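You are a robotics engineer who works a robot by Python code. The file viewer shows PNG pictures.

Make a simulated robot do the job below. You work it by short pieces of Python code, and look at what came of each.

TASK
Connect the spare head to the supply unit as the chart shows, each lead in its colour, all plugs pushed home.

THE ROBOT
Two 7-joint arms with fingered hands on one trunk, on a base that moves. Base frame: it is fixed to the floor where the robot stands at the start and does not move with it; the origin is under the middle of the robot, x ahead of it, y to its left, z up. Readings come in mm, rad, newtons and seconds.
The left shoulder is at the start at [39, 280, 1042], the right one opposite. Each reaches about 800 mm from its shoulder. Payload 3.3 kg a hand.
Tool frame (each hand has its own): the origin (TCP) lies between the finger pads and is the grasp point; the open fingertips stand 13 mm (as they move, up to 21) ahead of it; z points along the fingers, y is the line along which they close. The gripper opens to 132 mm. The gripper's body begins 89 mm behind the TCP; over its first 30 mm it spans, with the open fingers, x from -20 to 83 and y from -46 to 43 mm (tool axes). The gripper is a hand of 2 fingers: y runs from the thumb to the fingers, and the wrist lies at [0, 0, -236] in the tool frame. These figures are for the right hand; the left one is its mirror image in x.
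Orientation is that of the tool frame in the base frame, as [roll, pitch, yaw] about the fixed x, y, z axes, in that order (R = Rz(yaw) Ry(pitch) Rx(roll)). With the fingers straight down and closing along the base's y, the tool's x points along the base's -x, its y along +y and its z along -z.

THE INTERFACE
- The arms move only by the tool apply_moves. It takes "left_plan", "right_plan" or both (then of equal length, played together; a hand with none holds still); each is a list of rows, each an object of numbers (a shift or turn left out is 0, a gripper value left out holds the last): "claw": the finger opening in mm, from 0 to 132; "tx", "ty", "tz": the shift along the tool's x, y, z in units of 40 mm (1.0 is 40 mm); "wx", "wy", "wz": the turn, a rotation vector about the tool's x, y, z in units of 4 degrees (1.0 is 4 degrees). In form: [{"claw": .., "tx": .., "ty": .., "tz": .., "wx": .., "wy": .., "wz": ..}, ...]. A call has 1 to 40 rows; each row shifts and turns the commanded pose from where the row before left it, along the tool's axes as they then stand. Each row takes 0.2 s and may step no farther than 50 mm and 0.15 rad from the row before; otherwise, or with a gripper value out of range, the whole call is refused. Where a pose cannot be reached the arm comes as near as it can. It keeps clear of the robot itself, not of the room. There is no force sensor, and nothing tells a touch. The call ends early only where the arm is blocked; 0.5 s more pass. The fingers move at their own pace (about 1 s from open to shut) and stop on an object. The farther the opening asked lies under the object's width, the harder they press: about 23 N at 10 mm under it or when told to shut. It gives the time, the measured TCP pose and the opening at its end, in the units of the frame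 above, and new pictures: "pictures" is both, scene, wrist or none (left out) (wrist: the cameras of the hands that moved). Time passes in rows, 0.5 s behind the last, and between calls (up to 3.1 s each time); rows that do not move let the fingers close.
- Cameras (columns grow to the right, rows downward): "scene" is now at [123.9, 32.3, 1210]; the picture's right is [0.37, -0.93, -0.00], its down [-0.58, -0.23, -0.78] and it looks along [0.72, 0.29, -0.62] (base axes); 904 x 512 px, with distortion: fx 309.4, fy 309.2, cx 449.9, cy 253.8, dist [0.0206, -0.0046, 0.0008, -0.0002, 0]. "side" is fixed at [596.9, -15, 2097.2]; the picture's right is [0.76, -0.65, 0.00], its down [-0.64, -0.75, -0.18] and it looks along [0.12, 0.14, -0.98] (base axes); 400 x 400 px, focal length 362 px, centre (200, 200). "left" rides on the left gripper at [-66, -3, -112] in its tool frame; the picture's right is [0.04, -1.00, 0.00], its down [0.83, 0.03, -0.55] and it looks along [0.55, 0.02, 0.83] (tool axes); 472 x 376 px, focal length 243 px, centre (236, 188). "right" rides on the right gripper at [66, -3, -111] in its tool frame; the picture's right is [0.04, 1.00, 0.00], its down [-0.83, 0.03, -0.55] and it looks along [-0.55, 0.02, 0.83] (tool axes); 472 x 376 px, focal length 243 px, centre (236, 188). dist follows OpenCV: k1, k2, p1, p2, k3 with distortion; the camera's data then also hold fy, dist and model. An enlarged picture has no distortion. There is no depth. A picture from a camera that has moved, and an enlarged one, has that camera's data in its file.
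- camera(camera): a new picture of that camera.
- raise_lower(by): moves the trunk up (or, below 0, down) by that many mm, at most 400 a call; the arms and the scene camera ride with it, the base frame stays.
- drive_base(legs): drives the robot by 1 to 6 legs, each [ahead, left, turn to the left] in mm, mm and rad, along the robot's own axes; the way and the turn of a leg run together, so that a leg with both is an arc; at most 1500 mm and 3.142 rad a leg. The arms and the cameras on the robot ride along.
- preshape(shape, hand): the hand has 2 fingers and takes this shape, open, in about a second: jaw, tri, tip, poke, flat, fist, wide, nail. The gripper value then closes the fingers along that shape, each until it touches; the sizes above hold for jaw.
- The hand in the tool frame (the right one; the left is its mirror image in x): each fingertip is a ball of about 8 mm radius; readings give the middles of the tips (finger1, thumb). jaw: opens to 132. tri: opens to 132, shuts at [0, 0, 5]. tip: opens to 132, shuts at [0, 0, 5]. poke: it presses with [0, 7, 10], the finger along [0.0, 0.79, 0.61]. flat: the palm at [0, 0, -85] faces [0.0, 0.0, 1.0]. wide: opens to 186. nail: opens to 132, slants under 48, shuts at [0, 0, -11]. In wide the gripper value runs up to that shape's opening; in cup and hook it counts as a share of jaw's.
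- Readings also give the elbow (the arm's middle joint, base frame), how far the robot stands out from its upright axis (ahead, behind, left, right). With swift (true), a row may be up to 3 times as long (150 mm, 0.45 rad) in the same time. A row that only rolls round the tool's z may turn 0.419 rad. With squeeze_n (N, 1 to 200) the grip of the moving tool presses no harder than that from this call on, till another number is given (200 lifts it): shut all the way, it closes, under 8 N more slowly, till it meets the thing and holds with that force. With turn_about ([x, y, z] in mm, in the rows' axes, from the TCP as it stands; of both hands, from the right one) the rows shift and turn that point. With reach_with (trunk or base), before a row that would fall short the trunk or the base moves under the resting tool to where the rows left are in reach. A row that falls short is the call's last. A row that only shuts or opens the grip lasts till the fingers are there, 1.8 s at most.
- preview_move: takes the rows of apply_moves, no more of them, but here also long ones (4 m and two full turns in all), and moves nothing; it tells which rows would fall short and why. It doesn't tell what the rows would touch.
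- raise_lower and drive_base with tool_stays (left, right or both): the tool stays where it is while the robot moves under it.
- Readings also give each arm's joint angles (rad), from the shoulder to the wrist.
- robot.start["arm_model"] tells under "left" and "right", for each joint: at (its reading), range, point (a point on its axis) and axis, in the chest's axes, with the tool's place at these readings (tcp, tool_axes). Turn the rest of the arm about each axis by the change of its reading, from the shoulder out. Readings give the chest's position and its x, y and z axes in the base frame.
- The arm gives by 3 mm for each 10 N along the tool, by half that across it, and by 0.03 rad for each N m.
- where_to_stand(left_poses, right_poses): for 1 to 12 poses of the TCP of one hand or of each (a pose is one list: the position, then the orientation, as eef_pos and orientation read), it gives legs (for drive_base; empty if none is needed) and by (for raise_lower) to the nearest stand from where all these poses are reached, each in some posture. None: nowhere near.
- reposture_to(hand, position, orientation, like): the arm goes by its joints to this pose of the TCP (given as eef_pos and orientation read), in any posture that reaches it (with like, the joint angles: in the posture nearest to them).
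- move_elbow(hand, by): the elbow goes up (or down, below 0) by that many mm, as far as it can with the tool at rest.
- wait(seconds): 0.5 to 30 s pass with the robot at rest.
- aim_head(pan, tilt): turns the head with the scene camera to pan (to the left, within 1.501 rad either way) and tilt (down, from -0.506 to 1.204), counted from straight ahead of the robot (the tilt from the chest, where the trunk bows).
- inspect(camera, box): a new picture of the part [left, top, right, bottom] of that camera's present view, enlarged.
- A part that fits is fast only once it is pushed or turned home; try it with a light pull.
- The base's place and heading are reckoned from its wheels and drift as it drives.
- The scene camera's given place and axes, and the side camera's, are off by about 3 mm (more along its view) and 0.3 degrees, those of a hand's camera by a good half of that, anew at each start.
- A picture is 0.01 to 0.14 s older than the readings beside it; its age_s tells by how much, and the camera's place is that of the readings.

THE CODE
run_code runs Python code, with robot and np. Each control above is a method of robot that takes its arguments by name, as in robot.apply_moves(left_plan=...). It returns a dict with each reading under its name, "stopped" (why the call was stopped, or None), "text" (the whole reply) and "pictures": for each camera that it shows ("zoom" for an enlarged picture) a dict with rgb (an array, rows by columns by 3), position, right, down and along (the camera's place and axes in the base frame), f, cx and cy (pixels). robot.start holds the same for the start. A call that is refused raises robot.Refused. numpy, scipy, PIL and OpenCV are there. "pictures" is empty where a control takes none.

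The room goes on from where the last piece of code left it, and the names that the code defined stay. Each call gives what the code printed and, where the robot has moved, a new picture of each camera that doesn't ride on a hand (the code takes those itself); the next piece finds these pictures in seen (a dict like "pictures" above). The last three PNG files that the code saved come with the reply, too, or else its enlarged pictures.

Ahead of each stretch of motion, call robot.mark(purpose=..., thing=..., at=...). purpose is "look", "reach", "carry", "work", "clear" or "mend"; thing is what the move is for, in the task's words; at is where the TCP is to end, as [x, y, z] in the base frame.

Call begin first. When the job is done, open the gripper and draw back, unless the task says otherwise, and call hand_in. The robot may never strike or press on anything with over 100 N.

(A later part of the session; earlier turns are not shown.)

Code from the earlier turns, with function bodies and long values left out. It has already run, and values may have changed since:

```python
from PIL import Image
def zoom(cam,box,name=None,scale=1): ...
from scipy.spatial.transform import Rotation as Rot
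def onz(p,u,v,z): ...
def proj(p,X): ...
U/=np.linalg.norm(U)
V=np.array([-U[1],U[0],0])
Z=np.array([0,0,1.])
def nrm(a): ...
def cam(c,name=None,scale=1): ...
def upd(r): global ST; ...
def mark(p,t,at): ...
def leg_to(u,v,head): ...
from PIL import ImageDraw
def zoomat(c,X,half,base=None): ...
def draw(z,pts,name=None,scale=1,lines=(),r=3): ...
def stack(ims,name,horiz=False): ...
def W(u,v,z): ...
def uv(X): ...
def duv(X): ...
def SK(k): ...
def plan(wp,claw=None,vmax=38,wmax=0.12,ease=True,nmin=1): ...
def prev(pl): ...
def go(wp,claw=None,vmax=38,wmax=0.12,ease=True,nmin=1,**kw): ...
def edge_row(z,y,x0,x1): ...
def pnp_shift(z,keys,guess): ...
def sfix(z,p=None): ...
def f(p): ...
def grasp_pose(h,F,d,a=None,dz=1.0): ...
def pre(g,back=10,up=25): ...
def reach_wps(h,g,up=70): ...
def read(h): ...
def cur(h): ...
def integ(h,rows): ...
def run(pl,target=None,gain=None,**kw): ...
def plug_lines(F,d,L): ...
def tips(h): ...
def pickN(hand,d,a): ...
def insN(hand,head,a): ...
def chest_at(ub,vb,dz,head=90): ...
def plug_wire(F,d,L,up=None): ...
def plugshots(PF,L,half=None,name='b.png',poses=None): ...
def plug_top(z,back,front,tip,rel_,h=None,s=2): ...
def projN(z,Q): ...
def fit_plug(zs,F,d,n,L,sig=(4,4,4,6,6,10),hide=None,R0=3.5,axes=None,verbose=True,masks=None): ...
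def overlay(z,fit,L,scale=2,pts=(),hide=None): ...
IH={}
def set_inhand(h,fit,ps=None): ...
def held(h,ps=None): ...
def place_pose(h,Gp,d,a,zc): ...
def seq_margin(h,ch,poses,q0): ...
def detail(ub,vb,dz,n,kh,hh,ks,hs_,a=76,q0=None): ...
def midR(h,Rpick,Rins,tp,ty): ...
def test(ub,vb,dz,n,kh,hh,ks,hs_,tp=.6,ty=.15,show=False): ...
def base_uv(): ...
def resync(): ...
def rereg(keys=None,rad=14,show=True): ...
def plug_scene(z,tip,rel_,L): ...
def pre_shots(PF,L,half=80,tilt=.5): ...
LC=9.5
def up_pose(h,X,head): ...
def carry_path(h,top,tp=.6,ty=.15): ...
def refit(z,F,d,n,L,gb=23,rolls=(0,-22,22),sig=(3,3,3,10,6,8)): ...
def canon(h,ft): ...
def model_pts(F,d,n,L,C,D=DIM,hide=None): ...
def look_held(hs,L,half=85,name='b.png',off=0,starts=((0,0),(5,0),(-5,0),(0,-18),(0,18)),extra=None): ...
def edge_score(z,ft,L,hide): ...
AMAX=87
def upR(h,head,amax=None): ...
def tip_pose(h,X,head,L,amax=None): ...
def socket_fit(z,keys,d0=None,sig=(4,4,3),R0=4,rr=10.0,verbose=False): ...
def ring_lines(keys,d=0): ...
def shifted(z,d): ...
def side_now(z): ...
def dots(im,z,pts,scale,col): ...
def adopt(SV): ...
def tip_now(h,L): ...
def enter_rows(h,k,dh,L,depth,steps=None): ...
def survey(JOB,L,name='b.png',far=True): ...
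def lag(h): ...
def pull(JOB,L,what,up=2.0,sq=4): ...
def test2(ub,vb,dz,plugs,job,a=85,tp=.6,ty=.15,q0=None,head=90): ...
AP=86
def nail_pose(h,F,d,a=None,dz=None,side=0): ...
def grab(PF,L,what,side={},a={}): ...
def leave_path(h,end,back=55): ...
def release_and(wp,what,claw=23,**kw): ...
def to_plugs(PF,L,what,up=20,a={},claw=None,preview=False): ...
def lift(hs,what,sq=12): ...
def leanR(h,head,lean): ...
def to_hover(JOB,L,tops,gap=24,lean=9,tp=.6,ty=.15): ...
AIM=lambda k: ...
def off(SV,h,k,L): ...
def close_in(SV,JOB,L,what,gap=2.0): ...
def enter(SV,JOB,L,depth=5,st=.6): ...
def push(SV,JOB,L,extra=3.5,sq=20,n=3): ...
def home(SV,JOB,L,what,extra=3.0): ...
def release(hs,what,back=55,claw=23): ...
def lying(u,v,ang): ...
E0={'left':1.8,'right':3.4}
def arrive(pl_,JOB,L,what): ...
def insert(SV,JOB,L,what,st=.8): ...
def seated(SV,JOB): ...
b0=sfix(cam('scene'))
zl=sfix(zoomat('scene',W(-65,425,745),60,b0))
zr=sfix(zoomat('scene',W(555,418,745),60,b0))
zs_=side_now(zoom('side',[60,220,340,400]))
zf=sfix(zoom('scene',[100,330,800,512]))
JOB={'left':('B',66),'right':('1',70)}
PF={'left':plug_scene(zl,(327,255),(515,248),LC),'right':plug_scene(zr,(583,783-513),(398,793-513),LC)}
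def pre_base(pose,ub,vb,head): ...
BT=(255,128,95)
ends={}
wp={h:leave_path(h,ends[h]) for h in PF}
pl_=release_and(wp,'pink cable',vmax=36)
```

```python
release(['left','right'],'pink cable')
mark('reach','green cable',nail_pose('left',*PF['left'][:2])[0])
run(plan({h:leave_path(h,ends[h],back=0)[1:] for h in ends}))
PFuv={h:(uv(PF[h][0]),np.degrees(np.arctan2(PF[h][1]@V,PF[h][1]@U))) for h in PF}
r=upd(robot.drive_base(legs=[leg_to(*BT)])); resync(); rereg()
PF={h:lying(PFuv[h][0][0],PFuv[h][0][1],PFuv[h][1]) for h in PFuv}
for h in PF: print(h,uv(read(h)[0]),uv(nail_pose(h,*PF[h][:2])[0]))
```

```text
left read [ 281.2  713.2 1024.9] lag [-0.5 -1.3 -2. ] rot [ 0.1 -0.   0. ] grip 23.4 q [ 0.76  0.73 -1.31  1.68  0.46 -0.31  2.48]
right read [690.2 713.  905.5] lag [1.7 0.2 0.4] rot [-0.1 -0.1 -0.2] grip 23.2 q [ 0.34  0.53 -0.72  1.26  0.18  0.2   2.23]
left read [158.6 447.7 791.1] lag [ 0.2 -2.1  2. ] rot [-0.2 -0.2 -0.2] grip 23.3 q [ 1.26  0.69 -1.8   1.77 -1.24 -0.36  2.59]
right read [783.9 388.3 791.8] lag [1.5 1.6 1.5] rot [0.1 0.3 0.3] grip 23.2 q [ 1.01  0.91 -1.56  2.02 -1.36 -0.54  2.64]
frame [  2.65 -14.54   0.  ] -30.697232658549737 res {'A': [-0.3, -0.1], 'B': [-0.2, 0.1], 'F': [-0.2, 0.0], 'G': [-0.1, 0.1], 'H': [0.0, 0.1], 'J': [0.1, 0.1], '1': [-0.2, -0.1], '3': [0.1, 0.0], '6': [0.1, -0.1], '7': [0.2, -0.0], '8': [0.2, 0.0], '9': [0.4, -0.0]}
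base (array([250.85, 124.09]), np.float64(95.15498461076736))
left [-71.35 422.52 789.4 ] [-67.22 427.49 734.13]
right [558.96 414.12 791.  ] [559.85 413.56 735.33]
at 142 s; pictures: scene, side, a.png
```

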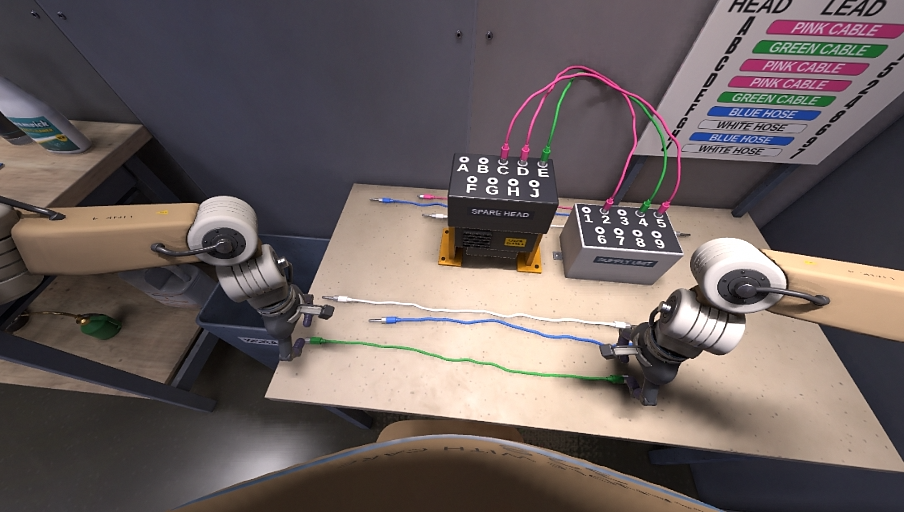

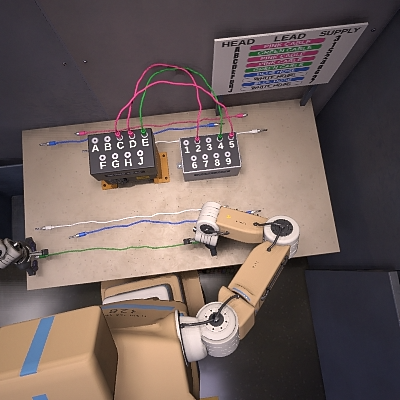

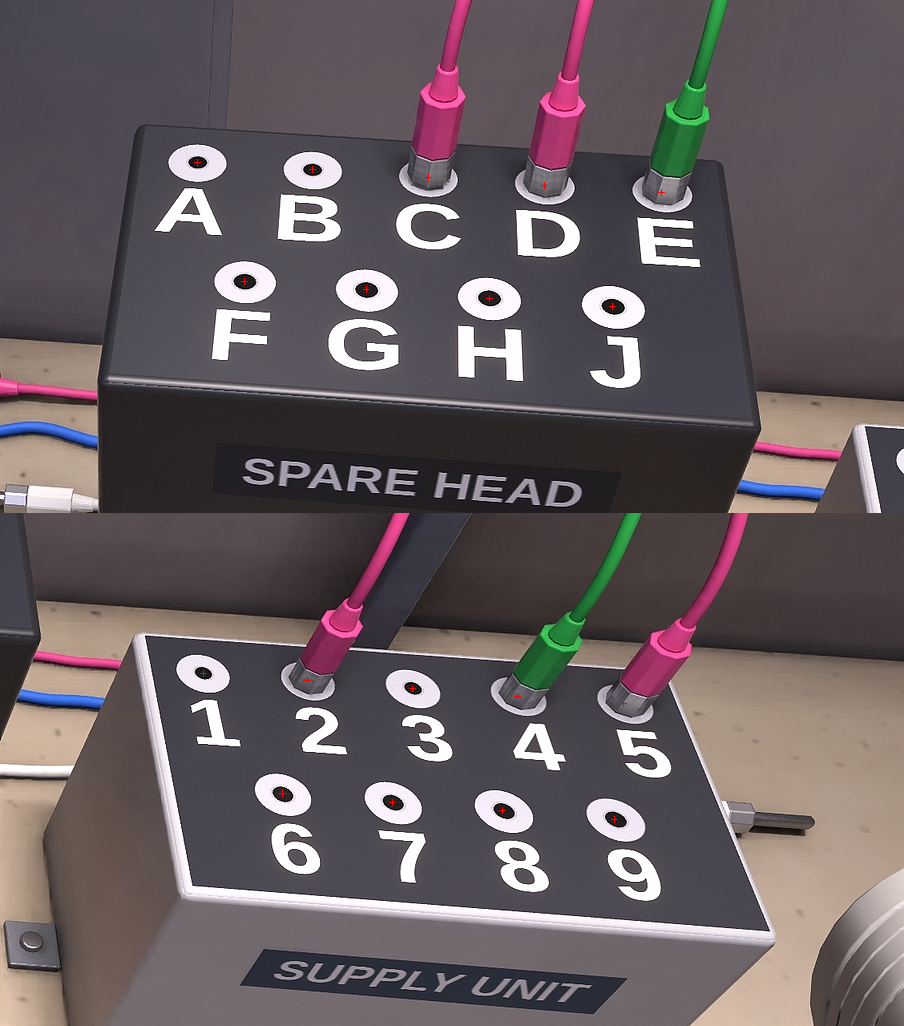

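```python
gp={h:nail_pose(h,*PF[h][:2]) for h in PF}
go({h:[(gp[h][0]+Z*20,gp[h][1])] for h in gp},vmax=20,gain=0.5)
_=pre_shots(PF,LC)
```

```text
left read [-66.4 428.7 754.1] lag [ 0.8  1.2 -0. ] rot [-0.1 -0.2  0.1] grip 23.3 q [ 1.18  0.64 -1.82  1.63 -1.14 -0.39  2.49]
right read [560.2 413.1 756.9] lag [ 0.3 -0.5  1.6] rot [-0.2  0.1 -0.1] grip 23.2 q [ 0.99  0.88 -1.66  1.91 -1.2  -0.57  2.54]
fit dp [-1.1  0.3  0.9 -0.1 -0.2 -3.3] n [117] rms 0.49
fit dp [-0.1 -0.   0.1 -0.1 -0.1 -0.3] n [121] rms 0.46
left face [-88.15 425.73 746.41] ang -177.5 n [ 0.01 -0.06  1.  ]
fit dp [ 0.6 -1.5  0.9 -0.1 -0.2 -0.2] n [118] rms 0.35
fit dp [ 0.  -0.   0.  -0.  -0.  -0.1] n [118] rms 0.34
right face [582.26 413.22 746.23] ang 4.3 n [-0.  0.  1.]
at 144 s; pictures: scene, side, b.png
```

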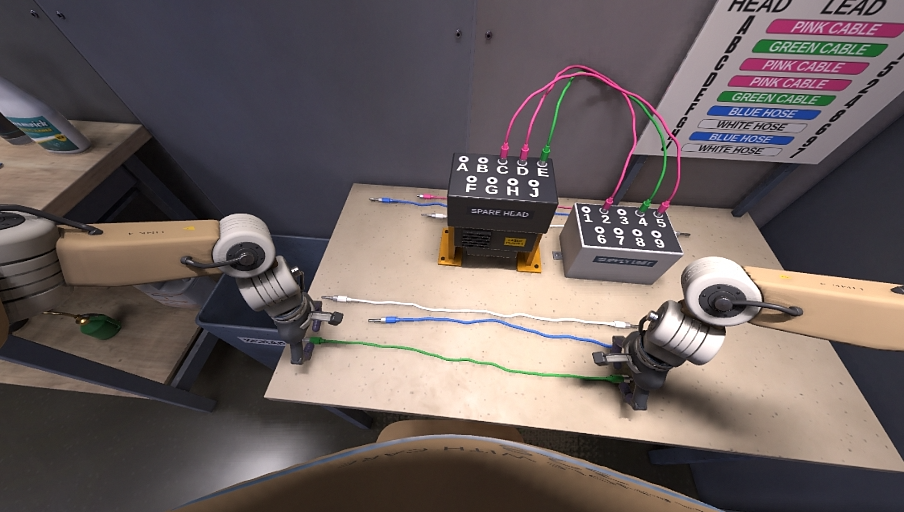

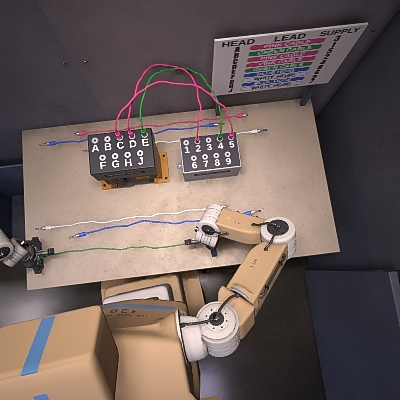

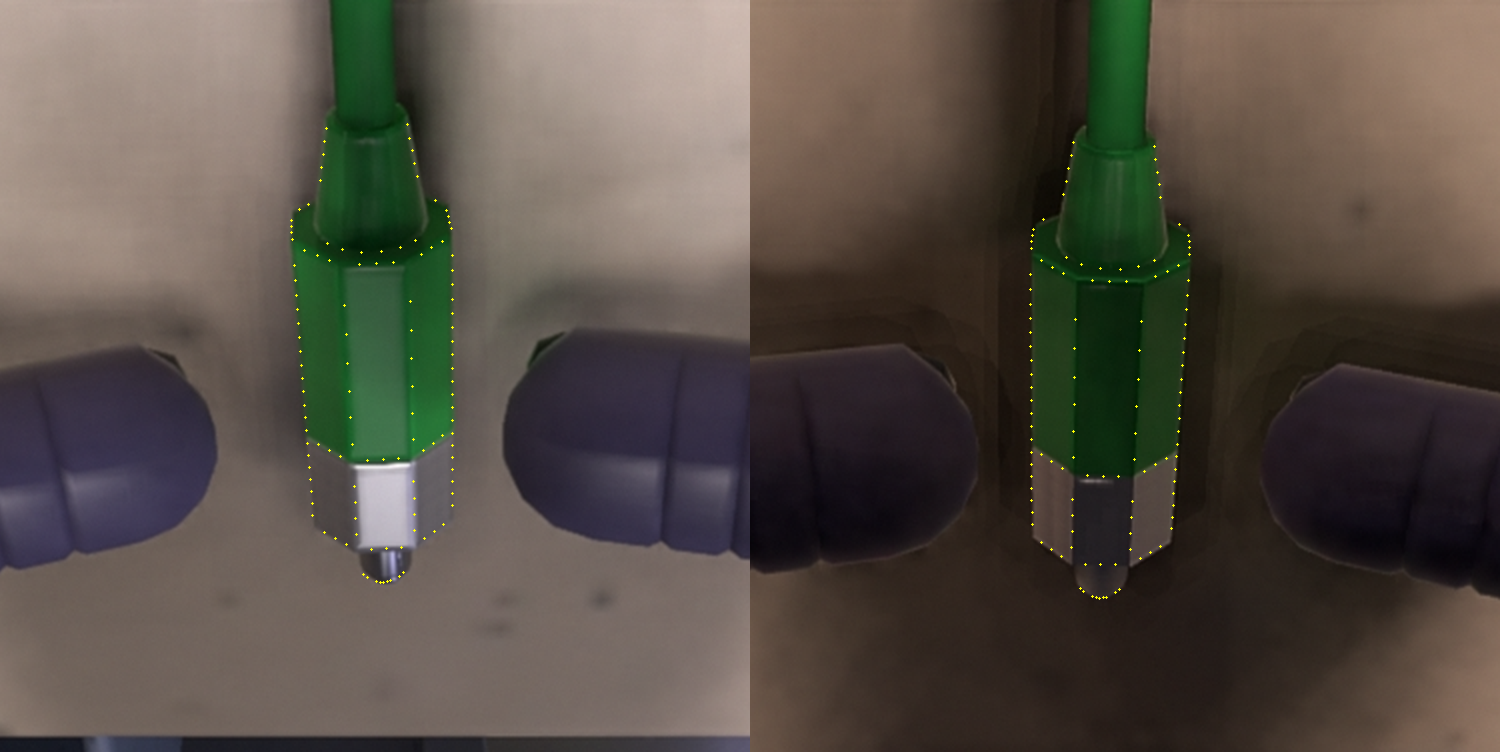

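```python
grab(PF,LC,'green cable'); lift(['left','right'],'green cable'); print(E0); _=look_held(['left','right'],LC)
JOB={'left':('B',66),'right':('1',70)}
pl_=to_hover(JOB,LC,{'left':W(215,690,1130),'right':W(480,680,1030)}); prev(pl_)
```

```text
left read [-66.  427.4 737. ] lag [0.1 0.2 1.8] rot [ 0.2 -0.  -0.1] grip 23.5 q [ 1.14  0.62 -1.83  1.58 -1.09 -0.41  2.45]
right read [561.2 413.6 736.9] lag [0.6 1.5 0.7] rot [-0.2  0.1  0.2] grip 23.9 q [ 0.94  0.87 -1.67  1.84 -1.13 -0.59  2.47]
left in hand: face [22.8 -0.7 -7.9] a 86.3 yaw -0.1 | grip 23.1 behind face, e 2.6
right in hand: face [-21.5  -2.1  -7.9] a 86.3 yaw -0.2 | grip 21.7 behind face, e 2.7
left read [-65.7 427.1 736.8] lag [ 0.4 -0.1  1.6] rot [ 0.2 -0.2 -0.2] grip 12.7 q [ 1.14  0.62 -1.83  1.58 -1.09 -0.41  2.45]
right read [560.9 413.5 737.1] lag [0.3 1.5 0.9] rot [-0.2  0.1  0.2] grip 12.9 q [ 0.94  0.87 -1.67  1.84 -1.13 -0.58  2.47]
left read [-63.9 426.7 758.3] lag [ 0.1 -0.5  1.1] rot [ 0.2 -0.2 -0.2] grip 9.9 q [ 1.18  0.65 -1.81  1.66 -1.16 -0.4   2.51]
right read [560.8 414.3 759.4] lag [2.2 2.2 1.2] rot [-0.   0.2  0.1] grip 10.0 q [ 0.99  0.88 -1.65  1.92 -1.22 -0.57  2.56]
left read [-63.6 426.5 758.1] lag [ 0.4 -0.5  0.6] rot [ 0.1 -0.1 -0.1] grip 8.7 q [ 1.18  0.64 -1.81  1.66 -1.17 -0.4   2.51]
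right read [560.6 414.3 759.3] lag [1.3 1.5 0.7] rot [-0.1  0.1  0.1] grip 9.1 q [ 0.99  0.88 -1.65  1.92 -1.22 -0.57  2.56]
{'left': 1.8, 'right': 3.4}
left in hand: face [22.8 -0.9 -8.6] a 88.2 yaw -0.5 | grip 22.9 behind face, e 2.7
   scores [0.7, 0.7, 0.7, 0.7, 0.7] roll 1  world tilt (u,v) [-57.2  -3. ]
right in hand: face [-22.1  -1.1  -7.7] a 87.6 yaw -0.7 | grip 22.3 behind face, e 3.3
   scores [0.77, 0.77, 0.77, 0.77, 0.76] roll -0  world tilt (u,v) [57.2  3.6]
rows 31 | every row is in reach
left fingertips at the last pose, as now bent (base frame): [[603.0, 512.0, 1048.0], [617.0, 491.0, 1047.0]]
right fingertips at the last pose, as now bent (base frame): [[833.0, 365.0, 925.0], [816.0, 384.0, 925.0]]
at 148 s; pictures: scene, side, b.png
```

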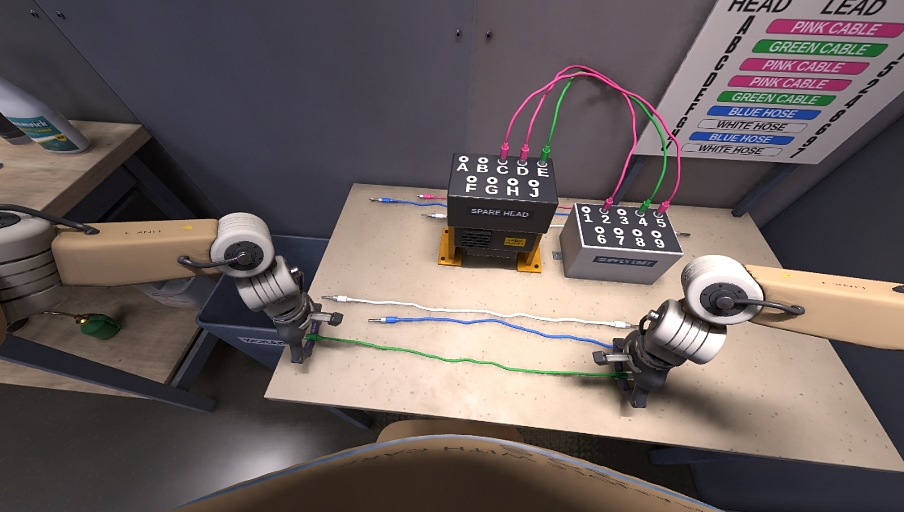

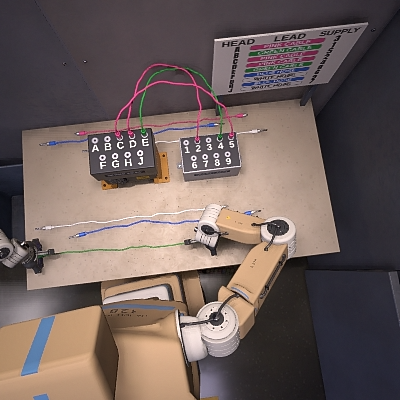

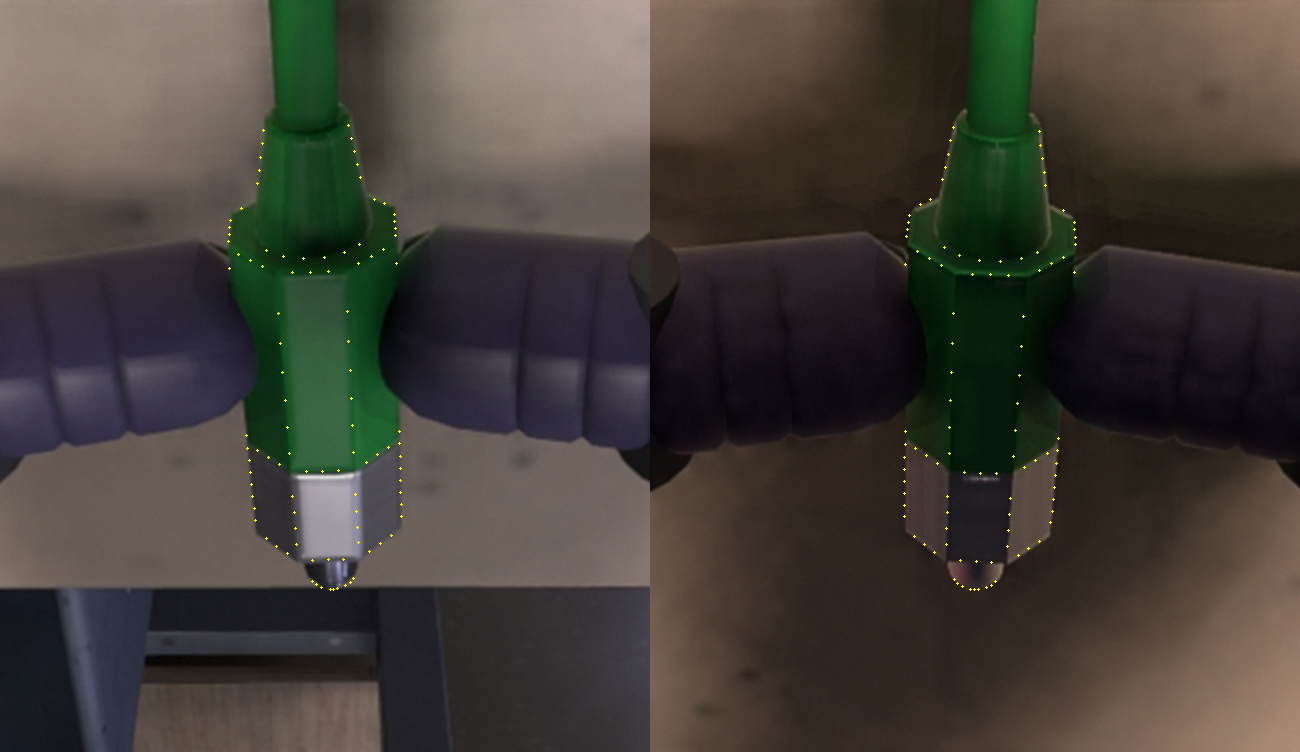

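```python
pl_=to_hover(JOB,LC,{'left':W(220,690,1130),'right':W(492,680,1030)})
r=robot.preview_move(**pl_); print(r['text'][:200])
if 'every row' in r['text']: SV=arrive(pl_,JOB,LC,'green cable')
```

```text
every row is in reach
left fingertips at the last pose, as now bent (base frame): [[603.0, 512.0, 1047.0], [617.0, 491.0, 1047.0]]
right fingertips at the last pose, as now bent (base frame): [[832.0,
left read [ 263.7  765.3 1046.4] lag [1.3 0.9 0.1] rot [-0.1 -0.  -0.1] grip 8.8 q [ 0.96  0.01 -1.38  1.08  0.41 -0.38  2.48]
right read [513.9 765.3 920.7] lag [ 0.4  1.5 -4.5] rot [ 0.2 -0.  -0. ] grip 8.5 q [ 0.45  0.04 -0.67  0.97  0.97 -0.15  1.95]
left in hand: face [ 22.   -0.8 -12.1] a 94.8 yaw 0.4 | grip 21.9 behind face, e 1.8
   scores [0.77, 0.77, 0.73, 0.74, 0.76] roll 1  world tilt (u,v) [-4.  -6.8]
right in hand: face [-21.8  -0.9 -10.3] a 97.1 yaw 0.8 | grip 21.4 behind face, e 4.5
   scores [0.75, 0.75, 0.75, 0.74, 0.75] roll 2  world tilt (u,v) [-2.  -9.8]
left dh [ 1.2 -1.3  1.6] | hand tip [-2.  -1.7 23.5] face z 33.0 tilt [-3.8 -6.3] | all tip [-2.3 -2.4 24.5] face z 33.9 tilt [-3.7 -6.2]
left in hand: face [ 21.1  -0.7 -12.9] a 94.1 yaw 0.4 | grip 21.1 behind face, e 0.6
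right dh [0.8 0.1 0.6] | hand tip [-1.3 -2.3 19.4] face z 28.8 tilt [-1.9 -9.5] | all tip [-1.5 -2.8 20.1] face z 29.5 tilt [-1.5 -8.9]
right in hand: face [-21.2  -0.9 -10.8] a 96.1 yaw 1.0 | grip 21.0 behind face, e 3.5
at 155 s; pictures: scene, side, b.png
```

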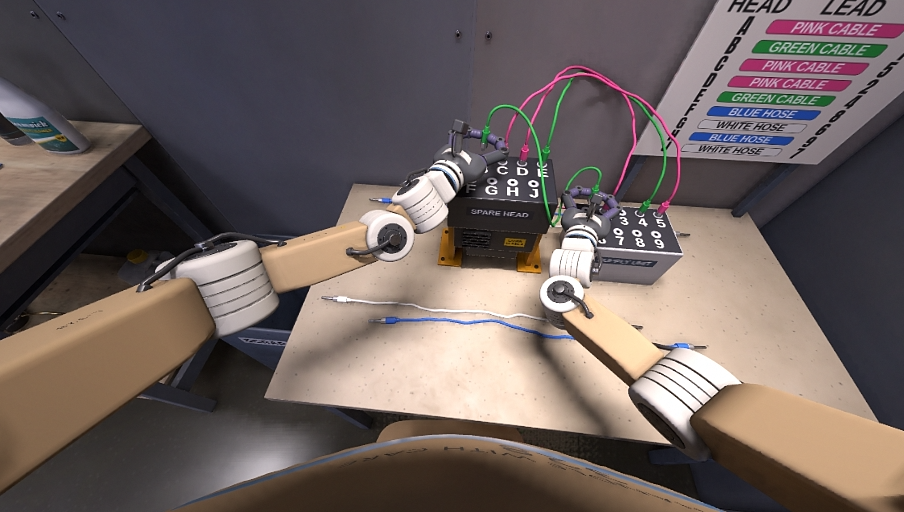

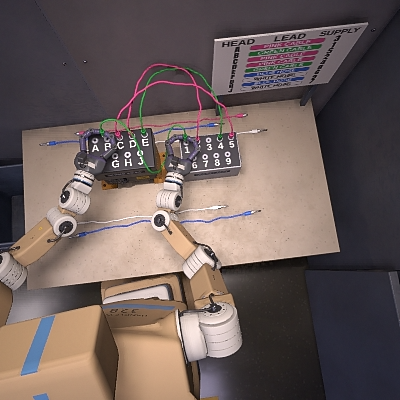

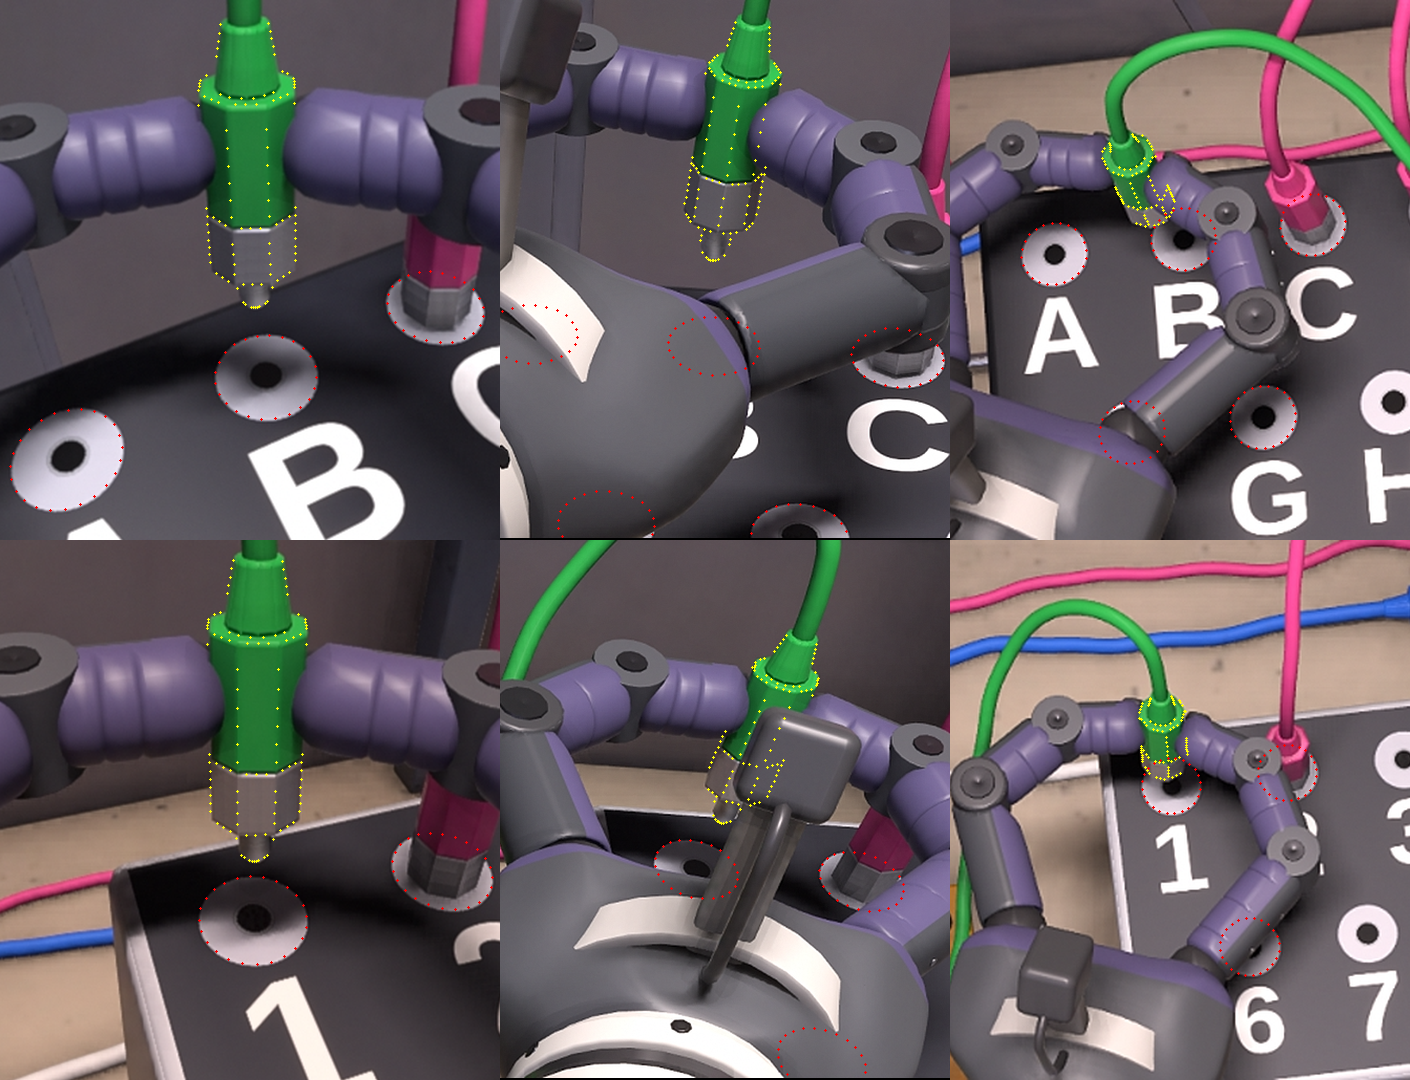

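```python
b0=sfix(cam('scene')); z1=sfix(zoomat('scene',W(380,700,980),130,b0)); z2=side_now(zoomat('side',W(380,700,980),62,side_now(cam('side'))))
draw(z1,[],'a.png',scale=1.5); draw(z2,[],'b.png',scale=2.4)
stack([draw(cam('left'),[],scale=1.5),draw(cam('right'),[],scale=1.5)],'c.png',True)
```

```text
at 155 s; pictures: a.png, b.png, c.png
```

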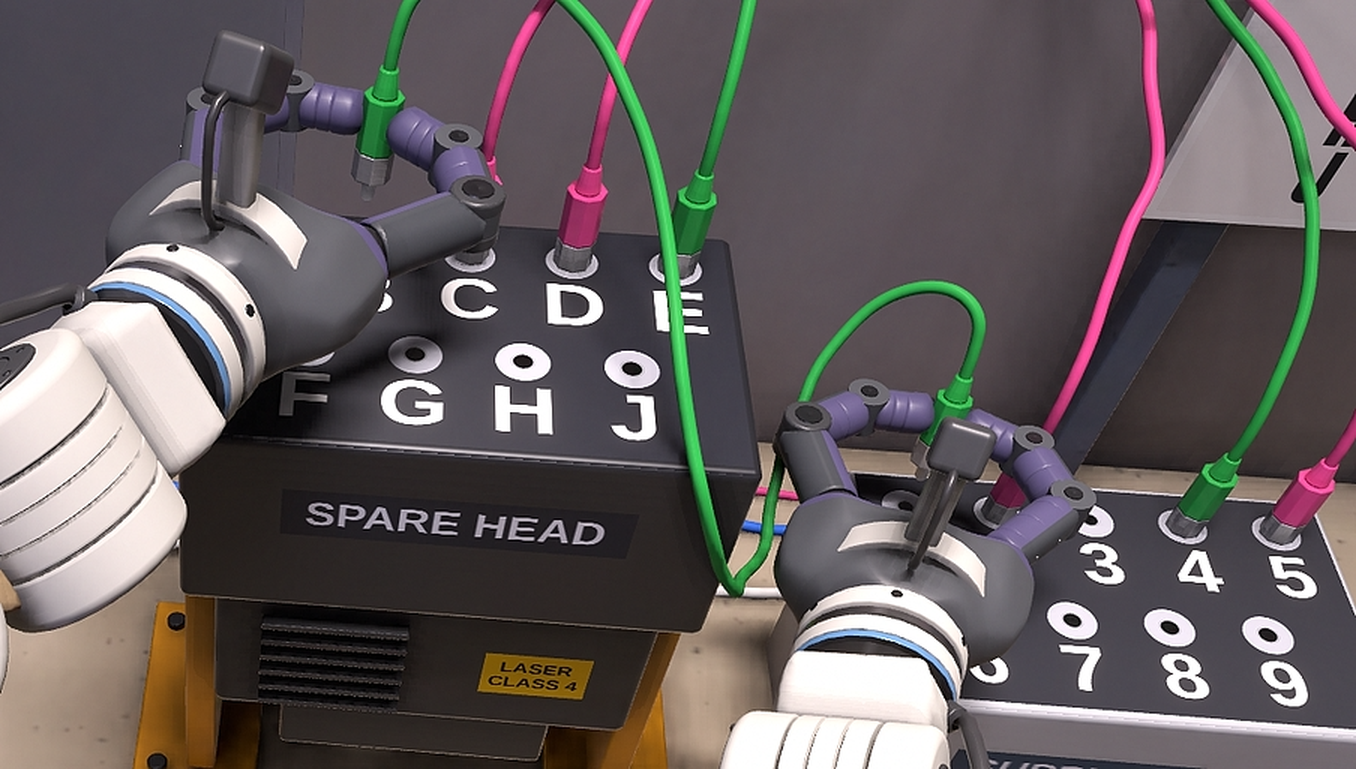

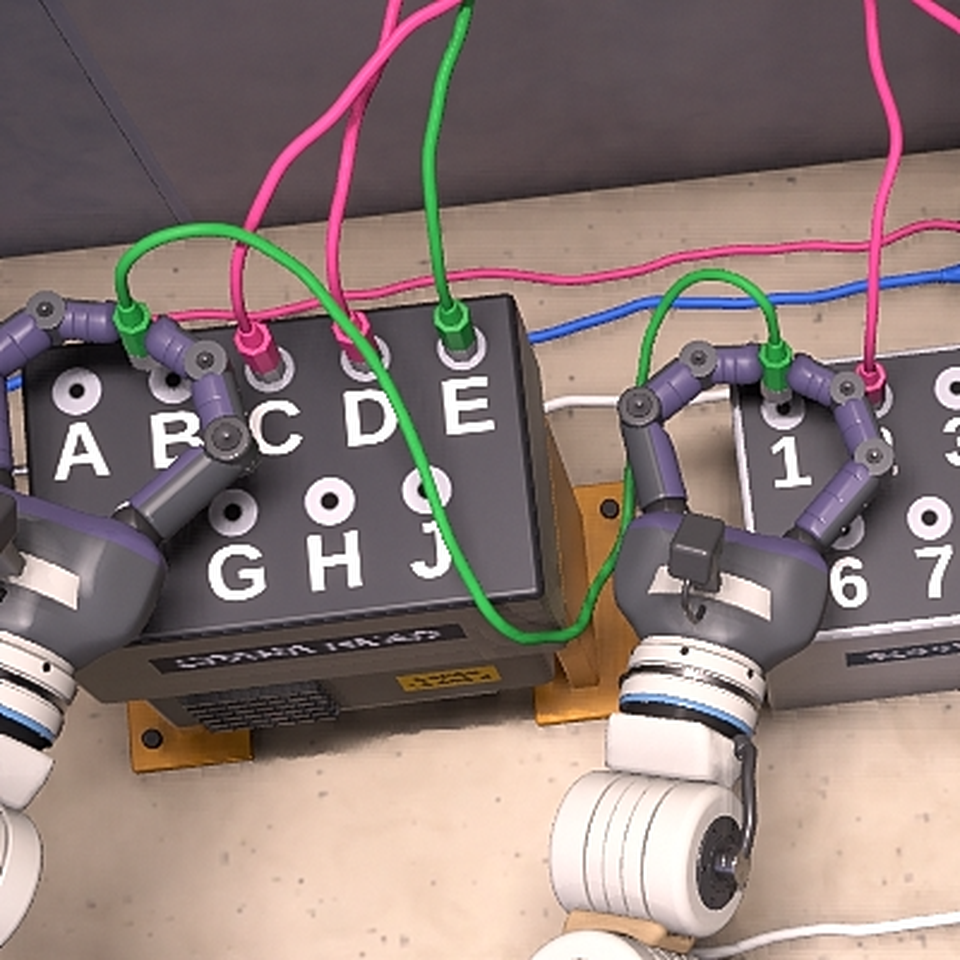

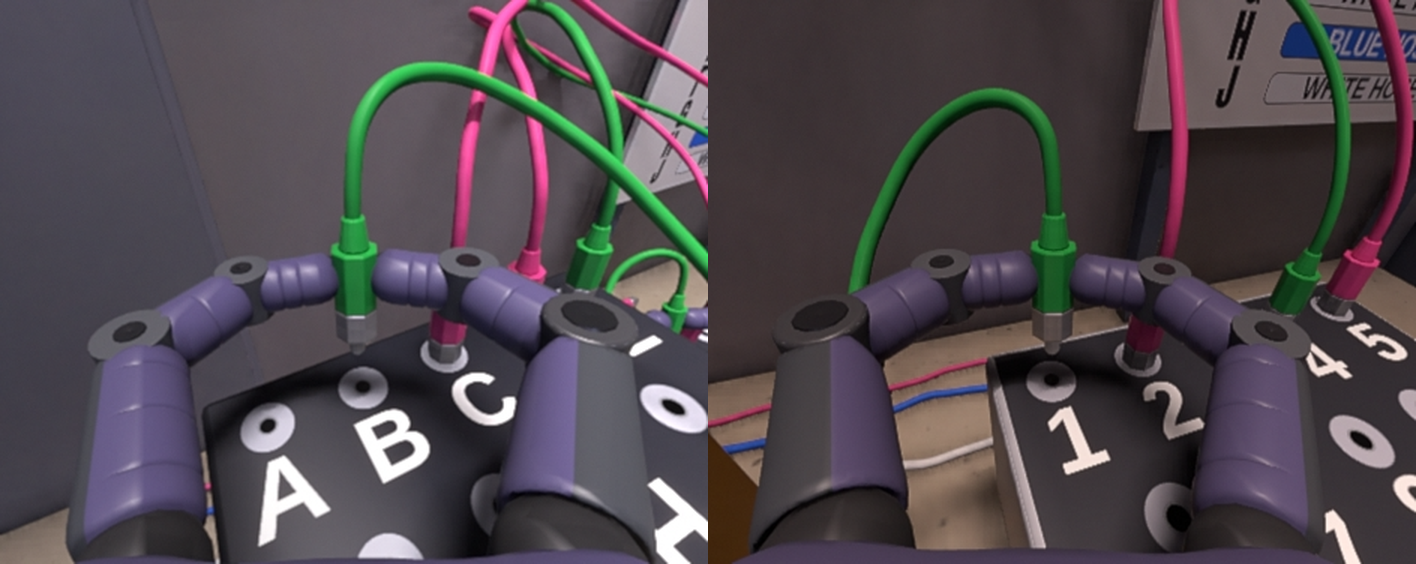

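```python
import time
from scipy.optimize import minimize
from scipy import ndimage as ndi
BOXES=[((197,644,738),(402,775,990.5)),((486,646,738),(692,777,870)),((-125,305,600),(1025,930,738)),((-500,930,0),(1500,1100,2000)),((612,896,922),(1030,930,1241))]
def ptrans(T,m):
    for a,b in zip(T[:-1],T[1:]): m=m-(m@b)/(1+a@b)*(a+b)
    return m
class Rod:
    """quasi-static rod in table coordinates; ends: (point, tangent into the rod, side vector) or None (free, with a plug)"""
    def __init__(s,X,ell=130,gj=.7,plugw=150):
        s.X=np.array(X,float); s.ds=np.linalg.norm(np.diff(s.X,axis=0),axis=1).mean(); s.ell=ell; s.gj=gj; s.phi=None; s.plugw=plugw; s.caps=[]
    def twist(s,X,a,b):
        e=np.diff(X,axis=0); T=np.vstack([a[1],e/np.linalg.norm(e,axis=1)[:,None],-b[1]]); m=ptrans(T,a[2]); return np.arctan2(np.cross(m,b[2])@T[-1],m@b[2])
    def step(s,a,b,damp=0.,it=400):
        X0=s.X.copy(); N=len(X0); EI=s.ell**3; ds=s.ds; ks=EI/ds**3*40; kc=EI/ds**3*3
        free=np.ones(N,bool)
        if a is not None: X0[0]=a[0]; free[0]=False
        if b is not None: X0[-1]=b[0]; free[-1]=False
        tw=a is not None and b is not None
        if not tw: s.phi=None
        elif s.phi is None: s.off=s.twist(X0,a,b); s.phi=0.
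        wt=np.ones(N)*ds
        if b is None: wt[-1]+=s.plugw
        Xp=s.X.copy()
        def f(x):
            X=X0.copy(); X[free]=x.reshape(-1,3); e=np.diff(X,axis=0); l=np.linalg.norm(e,axis=1); t=e/l[:,None]
            T=np.vstack([a[1] if a is not None else t[0],t,-b[1] if b is not None else t[-1]]); k=np.ones(N)*EI/ds; k[0]*=2; k[-1]*=2
            c=np.clip((T[:-1]*T[1:]).sum(1),-.999,1-1e-12); th=np.arccos(c); E=.5*(k*th*th).sum(); dc=-k*th/np.sqrt(1-c*c)
            gt=dc[:-1,None]*T[:-2]+dc[1:,None]*T[2:]; ge=(gt-t*(gt*t).sum(1)[:,None])/l[:,None]
            E+=.5*ks*((l-ds)**2).sum(); ge+=ks*(l-ds)[:,None]*t
            if tw:
                ph=s.twist(X,a,b)-s.off; ph=s.phi+(ph-s.phi+np.pi)%(2*np.pi)-np.pi; K=s.gj*EI/(ds*(N-1)); E+=.5*K*ph*ph
                kb=2*np.cross(T[:-1],T[1:])/(1+c)[:,None]; ge+=K*ph*(kb[:-1]+kb[1:])/(2*l[:,None])
            G=np.zeros_like(X); G[1:]+=ge; G[:-1]-=ge; E+=(wt*X[:,2]).sum(); G[:,2]+=wt
            for lo,hi in BOXES:
                lo=np.array(lo)-3; hi=np.array(hi)+3; D=np.c_[X-lo,hi-X]; j=D.argmin(1); p=np.maximum(D.min(1),0); E+=.5*kc*(p*p).sum()
                G[np.arange(N),j%3]+=kc*p*np.where(j<3,1,-1)
            if damp: E+=.5*damp*((X-Xp)**2).sum(); G+=damp*(X-Xp)
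            return E/ks,G[free].ravel()/ks
        r=minimize(f,X0[free].ravel(),jac=True,method='L-BFGS-B',options=dict(maxiter=it,maxcor=30,ftol=1e-15,gtol=1e-7))
        X0[free]=r.x.reshape(-1,3); s.X=X0
        if tw: ph=s.twist(X0,a,b)-s.off; s.phi+=(ph-s.phi+np.pi)%(2*np.pi)-np.pi
        return X0
def rend(h,P,R,ih=None):
    F,d,n=IH[h] if ih is None else ih; return uv(P+R@(F-d*42)),duv(-(R@d)),duv(R@n)
# triangulate the green cable
def green_mask(z):
    a=np.array(z['rgb']).astype(float); return (a[...,1]>a[...,0]*1.35+10)&(a[...,1]>a[...,2]*1.25+5)
p1=np.array([(388,68),(400,20),(560,0),(600,45),(640,125),(664,230),(680,350),(695,470),(715,555),(737,588),(765,550),(780,465),(815,375),(860,312),(925,286),(975,310),(968,370)])/1.5
p2=np.array([(127,300),(135,258),(175,235),(225,230),(280,258),(330,305),(385,385),(420,460),(450,545),(485,610),(530,638),(580,628),(620,540),(632,450),(645,345),(670,290),(715,273),(765,300),(777,342)])/2.4
from scipy.interpolate import splprep,splev
c2=np.array(splev(np.linspace(0,1,400),splprep(p2.T,s=0)[0])).T
for i,p in enumerate(p1):
    o1,d1=z1['position'],nrm(onz(z1,p[0],p[1],0)-z1['position']); best_=[]
    for j,q in enumerate(c2):
        if abs(j/400-i/len(p1))>.2: continue
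        o2,d2=z2['position'],nrm(onz(z2,q[0],q[1],0)-z2['position']); t=np.linalg.lstsq(np.c_[d1,-d2],o2-o1,rcond=None)[0]; best_.append((np.linalg.norm(o1+d1*t[0]-o2-d2*t[1]),j,uv(o1+d1*t[0])))
    b_=min(best_,key=lambda x:x[0]); print(i,round(b_[0],1),b_[1],b_[2].round(0))
```

```text
0 0.1 1 [ 260.  761. 1065.]
1 2.1 6 [ 262.  761. 1083.]
2 0.5 57 [ 317.  766. 1091.]
3 0.2 75 [ 332.  753. 1083.]
4 0.4 102 [ 348.  733. 1066.]
5 0.2 133 [ 359.  706. 1044.]
6 0.0 168 [ 368.  671. 1021.]
7 0.4 199 [378. 642. 993.]
8 0.1 219 [393. 636. 957.]
9 0.0 260 [426. 689. 882.]
10 0.1 231 [409. 635. 963.]
11 0.1 300 [441. 735. 909.]
12 0.1 326 [450. 761. 937.]
13 0.1 331 [454. 752. 978.]
14 0.1 367 [488. 784. 968.]
15 0.5 384 [505. 770. 968.]
16 0.2 397 [510. 762. 945.]
at 155 s; pictures: none, as the robot has not moved
```

```python
def poses_back(h,rows,end):
    P,R=end; out=[(P,R)]
    for r in rows[::-1]:
        R=R@Rot.from_rotvec(np.radians(4*np.array([r.get('wx',0),r.get('wy',0),r.get('wz',0)]))).as_matrix().T
        P=P-R@np.array([r.get('tx',0),r.get('ty',0),r.get('tz',0)])*40; out.append((P,R))
    return out[::-1]
def poses_fwd(h,rows,start=None):
    P,R=cur(h) if start is None else start; out=[(P,R)]
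    for r in rows:
        P=P+R@np.array([r.get('tx',0),r.get('ty',0),r.get('tz',0)])*40
        R=R@Rot.from_rotvec(np.radians(4*np.array([r.get('wx',0),r.get('wy',0),r.get('wz',0)]))).as_matrix(); out.append((P,R))
    return out
TR={h:poses_back(h,pl_[h+'_plan'],cur(h)) for h in JOB}
def plot_rods(Xs,name,pts=None,scale=.62):
    im=Image.new('RGB',(1500,620),'white'); d=ImageDraw.Draw(im)
    f1=lambda p:((p[0]+150)*scale,600-(p[2]-700)*scale); f2=lambda p:(750+(p[0]+150)*scale,600-(p[1]-100)*scale)
    for lo,hi in BOXES[:3]+BOXES[4:]:
        for f in (f1,f2):
            a,b=f(lo),f(hi); d.rectangle([min(a[0],b[0]),min(a[1],b[1]),max(a[0],b[0]),max(a[1],b[1])],outline='gray')
    for i,X in enumerate(Xs):
        t=i/max(1,len(Xs)-1); col=(int(255*t),int(120*(1-abs(2*t-1))),int(255*(1-t)))
        for f in (f1,f2): d.line([f(p) for p in X],fill=col,width=2 if i==len(Xs)-1 else 1)
    if pts is not None:
        for p in pts:
            for f in (f1,f2): x,y=f(p); d.ellipse([x-2,y-2,x+2,y+2],fill='green')
    if name: im.save(name)
    return im
ih0={'left':(np.array([22.8,-.9,-8.6]),nrm([np.sin(np.radians(90)),0,np.cos(np.radians(90))]),np.array([0,0,-1.])),'right':(np.array([-22.1,-1.1,-7.7]),nrm([-1,0,0.]),np.array([0,0,-1.]))}
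def replay(TR,ell,gj=.7,rod=None,Lr=None,ih=ih0,N=31,damp=0.):
    Xs=[]
    for i in range(len(TR['left'])):
        a=rend('left',*TR['left'][i],ih['left']); b=rend('right',*TR['right'][i],ih['right'])
        if rod is None:
            X=np.linspace(a[0],b[0],N); rod=Rod(X,ell,gj); rod.ds=(Lr or np.linalg.norm(a[0]-b[0])+8)/(N-1); rod.X[1:-1,2]-=15*np.sin(np.linspace(0,np.pi,N))[1:-1]
        for j in range(3 if damp else 1): X=rod.step(a,b,damp=damp)
        Xs.append(X.copy())
    return rod,Xs
obs=np.array([[260,761,1065],[317,766,1091],[332,753,1083],[348,733,1066],[359,706,1044],[368,671,1021],[378,642,993],[393,636,957],[454,752,978],[488,784,968],[505,770,968]])
t0=time.time(); ims=[]
for ell in (110,150):
    rod,Xs=replay(TR,ell); ims.append(plot_rods(Xs[::3]+Xs[-1:],None,obs)); print(ell,rod.ds*30,np.degrees(rod.phi),time.time()-t0)
stack(ims,'a.png')
```

```text
110 591.1739445561043 -18.27442790646631 8.873692512512207
150 591.1739445561043 41.32508123137394 17.572710514068604
at 155 s; pictures: a.png
```

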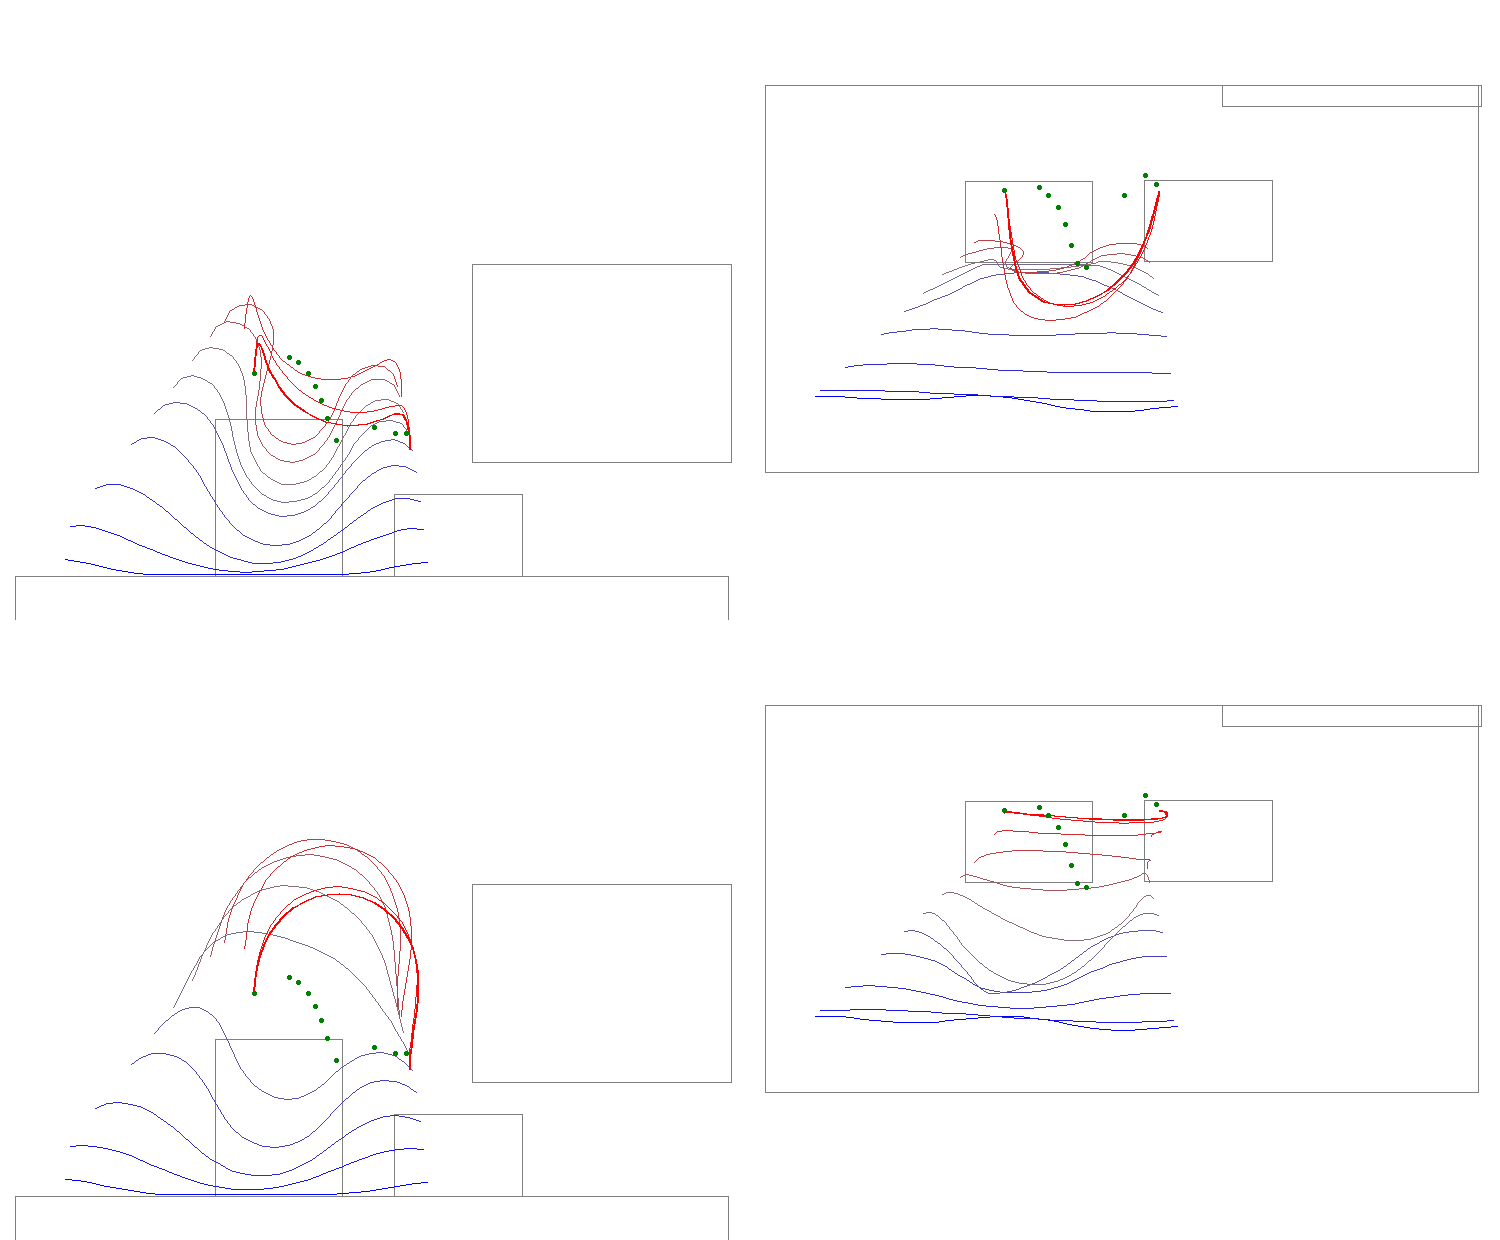

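```python
def seated_end(k): return uv(SK(k))+[0,0,42],np.array([0,0,1.]),np.array([0,-1.,0])
def arch(k1,k2,ell,Lr=591,N=31,back=1):
    a,b=seated_end(k1),seated_end(k2); t=np.linspace(0,1,N); X=a[0]+np.outer((1-np.cos(np.pi*t))/2,b[0]-a[0])+np.outer(np.sin(np.pi*t),[0,120*back,170])
    rod=Rod(X,ell); rod.ds=Lr/(N-1); rod.phi=0.; rod.off=0.
    rod.phi=rod.twist(rod.X,a,b)
    for i in range(4): rod.step(a,b)
    return rod
b0=sfix(cam('scene')); z1=sfix(zoomat('scene',W(470,850,1050),170,b0)); z2=side_now(zoomat('side',W(470,830,1050),75,side_now(cam('side'))))
ims=[]
for z,sc_ in ((z1,1.2),(z2,1.5)):
    im=draw(z,[],scale=sc_); d=ImageDraw.Draw(im)
    for ell,col in ((105,'red'),(120,'yellow'),(135,'cyan')):
        X=arch('E','4',ell).X; d.line([tuple((proj(z,W(*p))+.5)*sc_) for p in X],fill=col)
    ims.append(im)
stack(ims,'a.png',True)
```

```text
at 155 s; pictures: a.png
```

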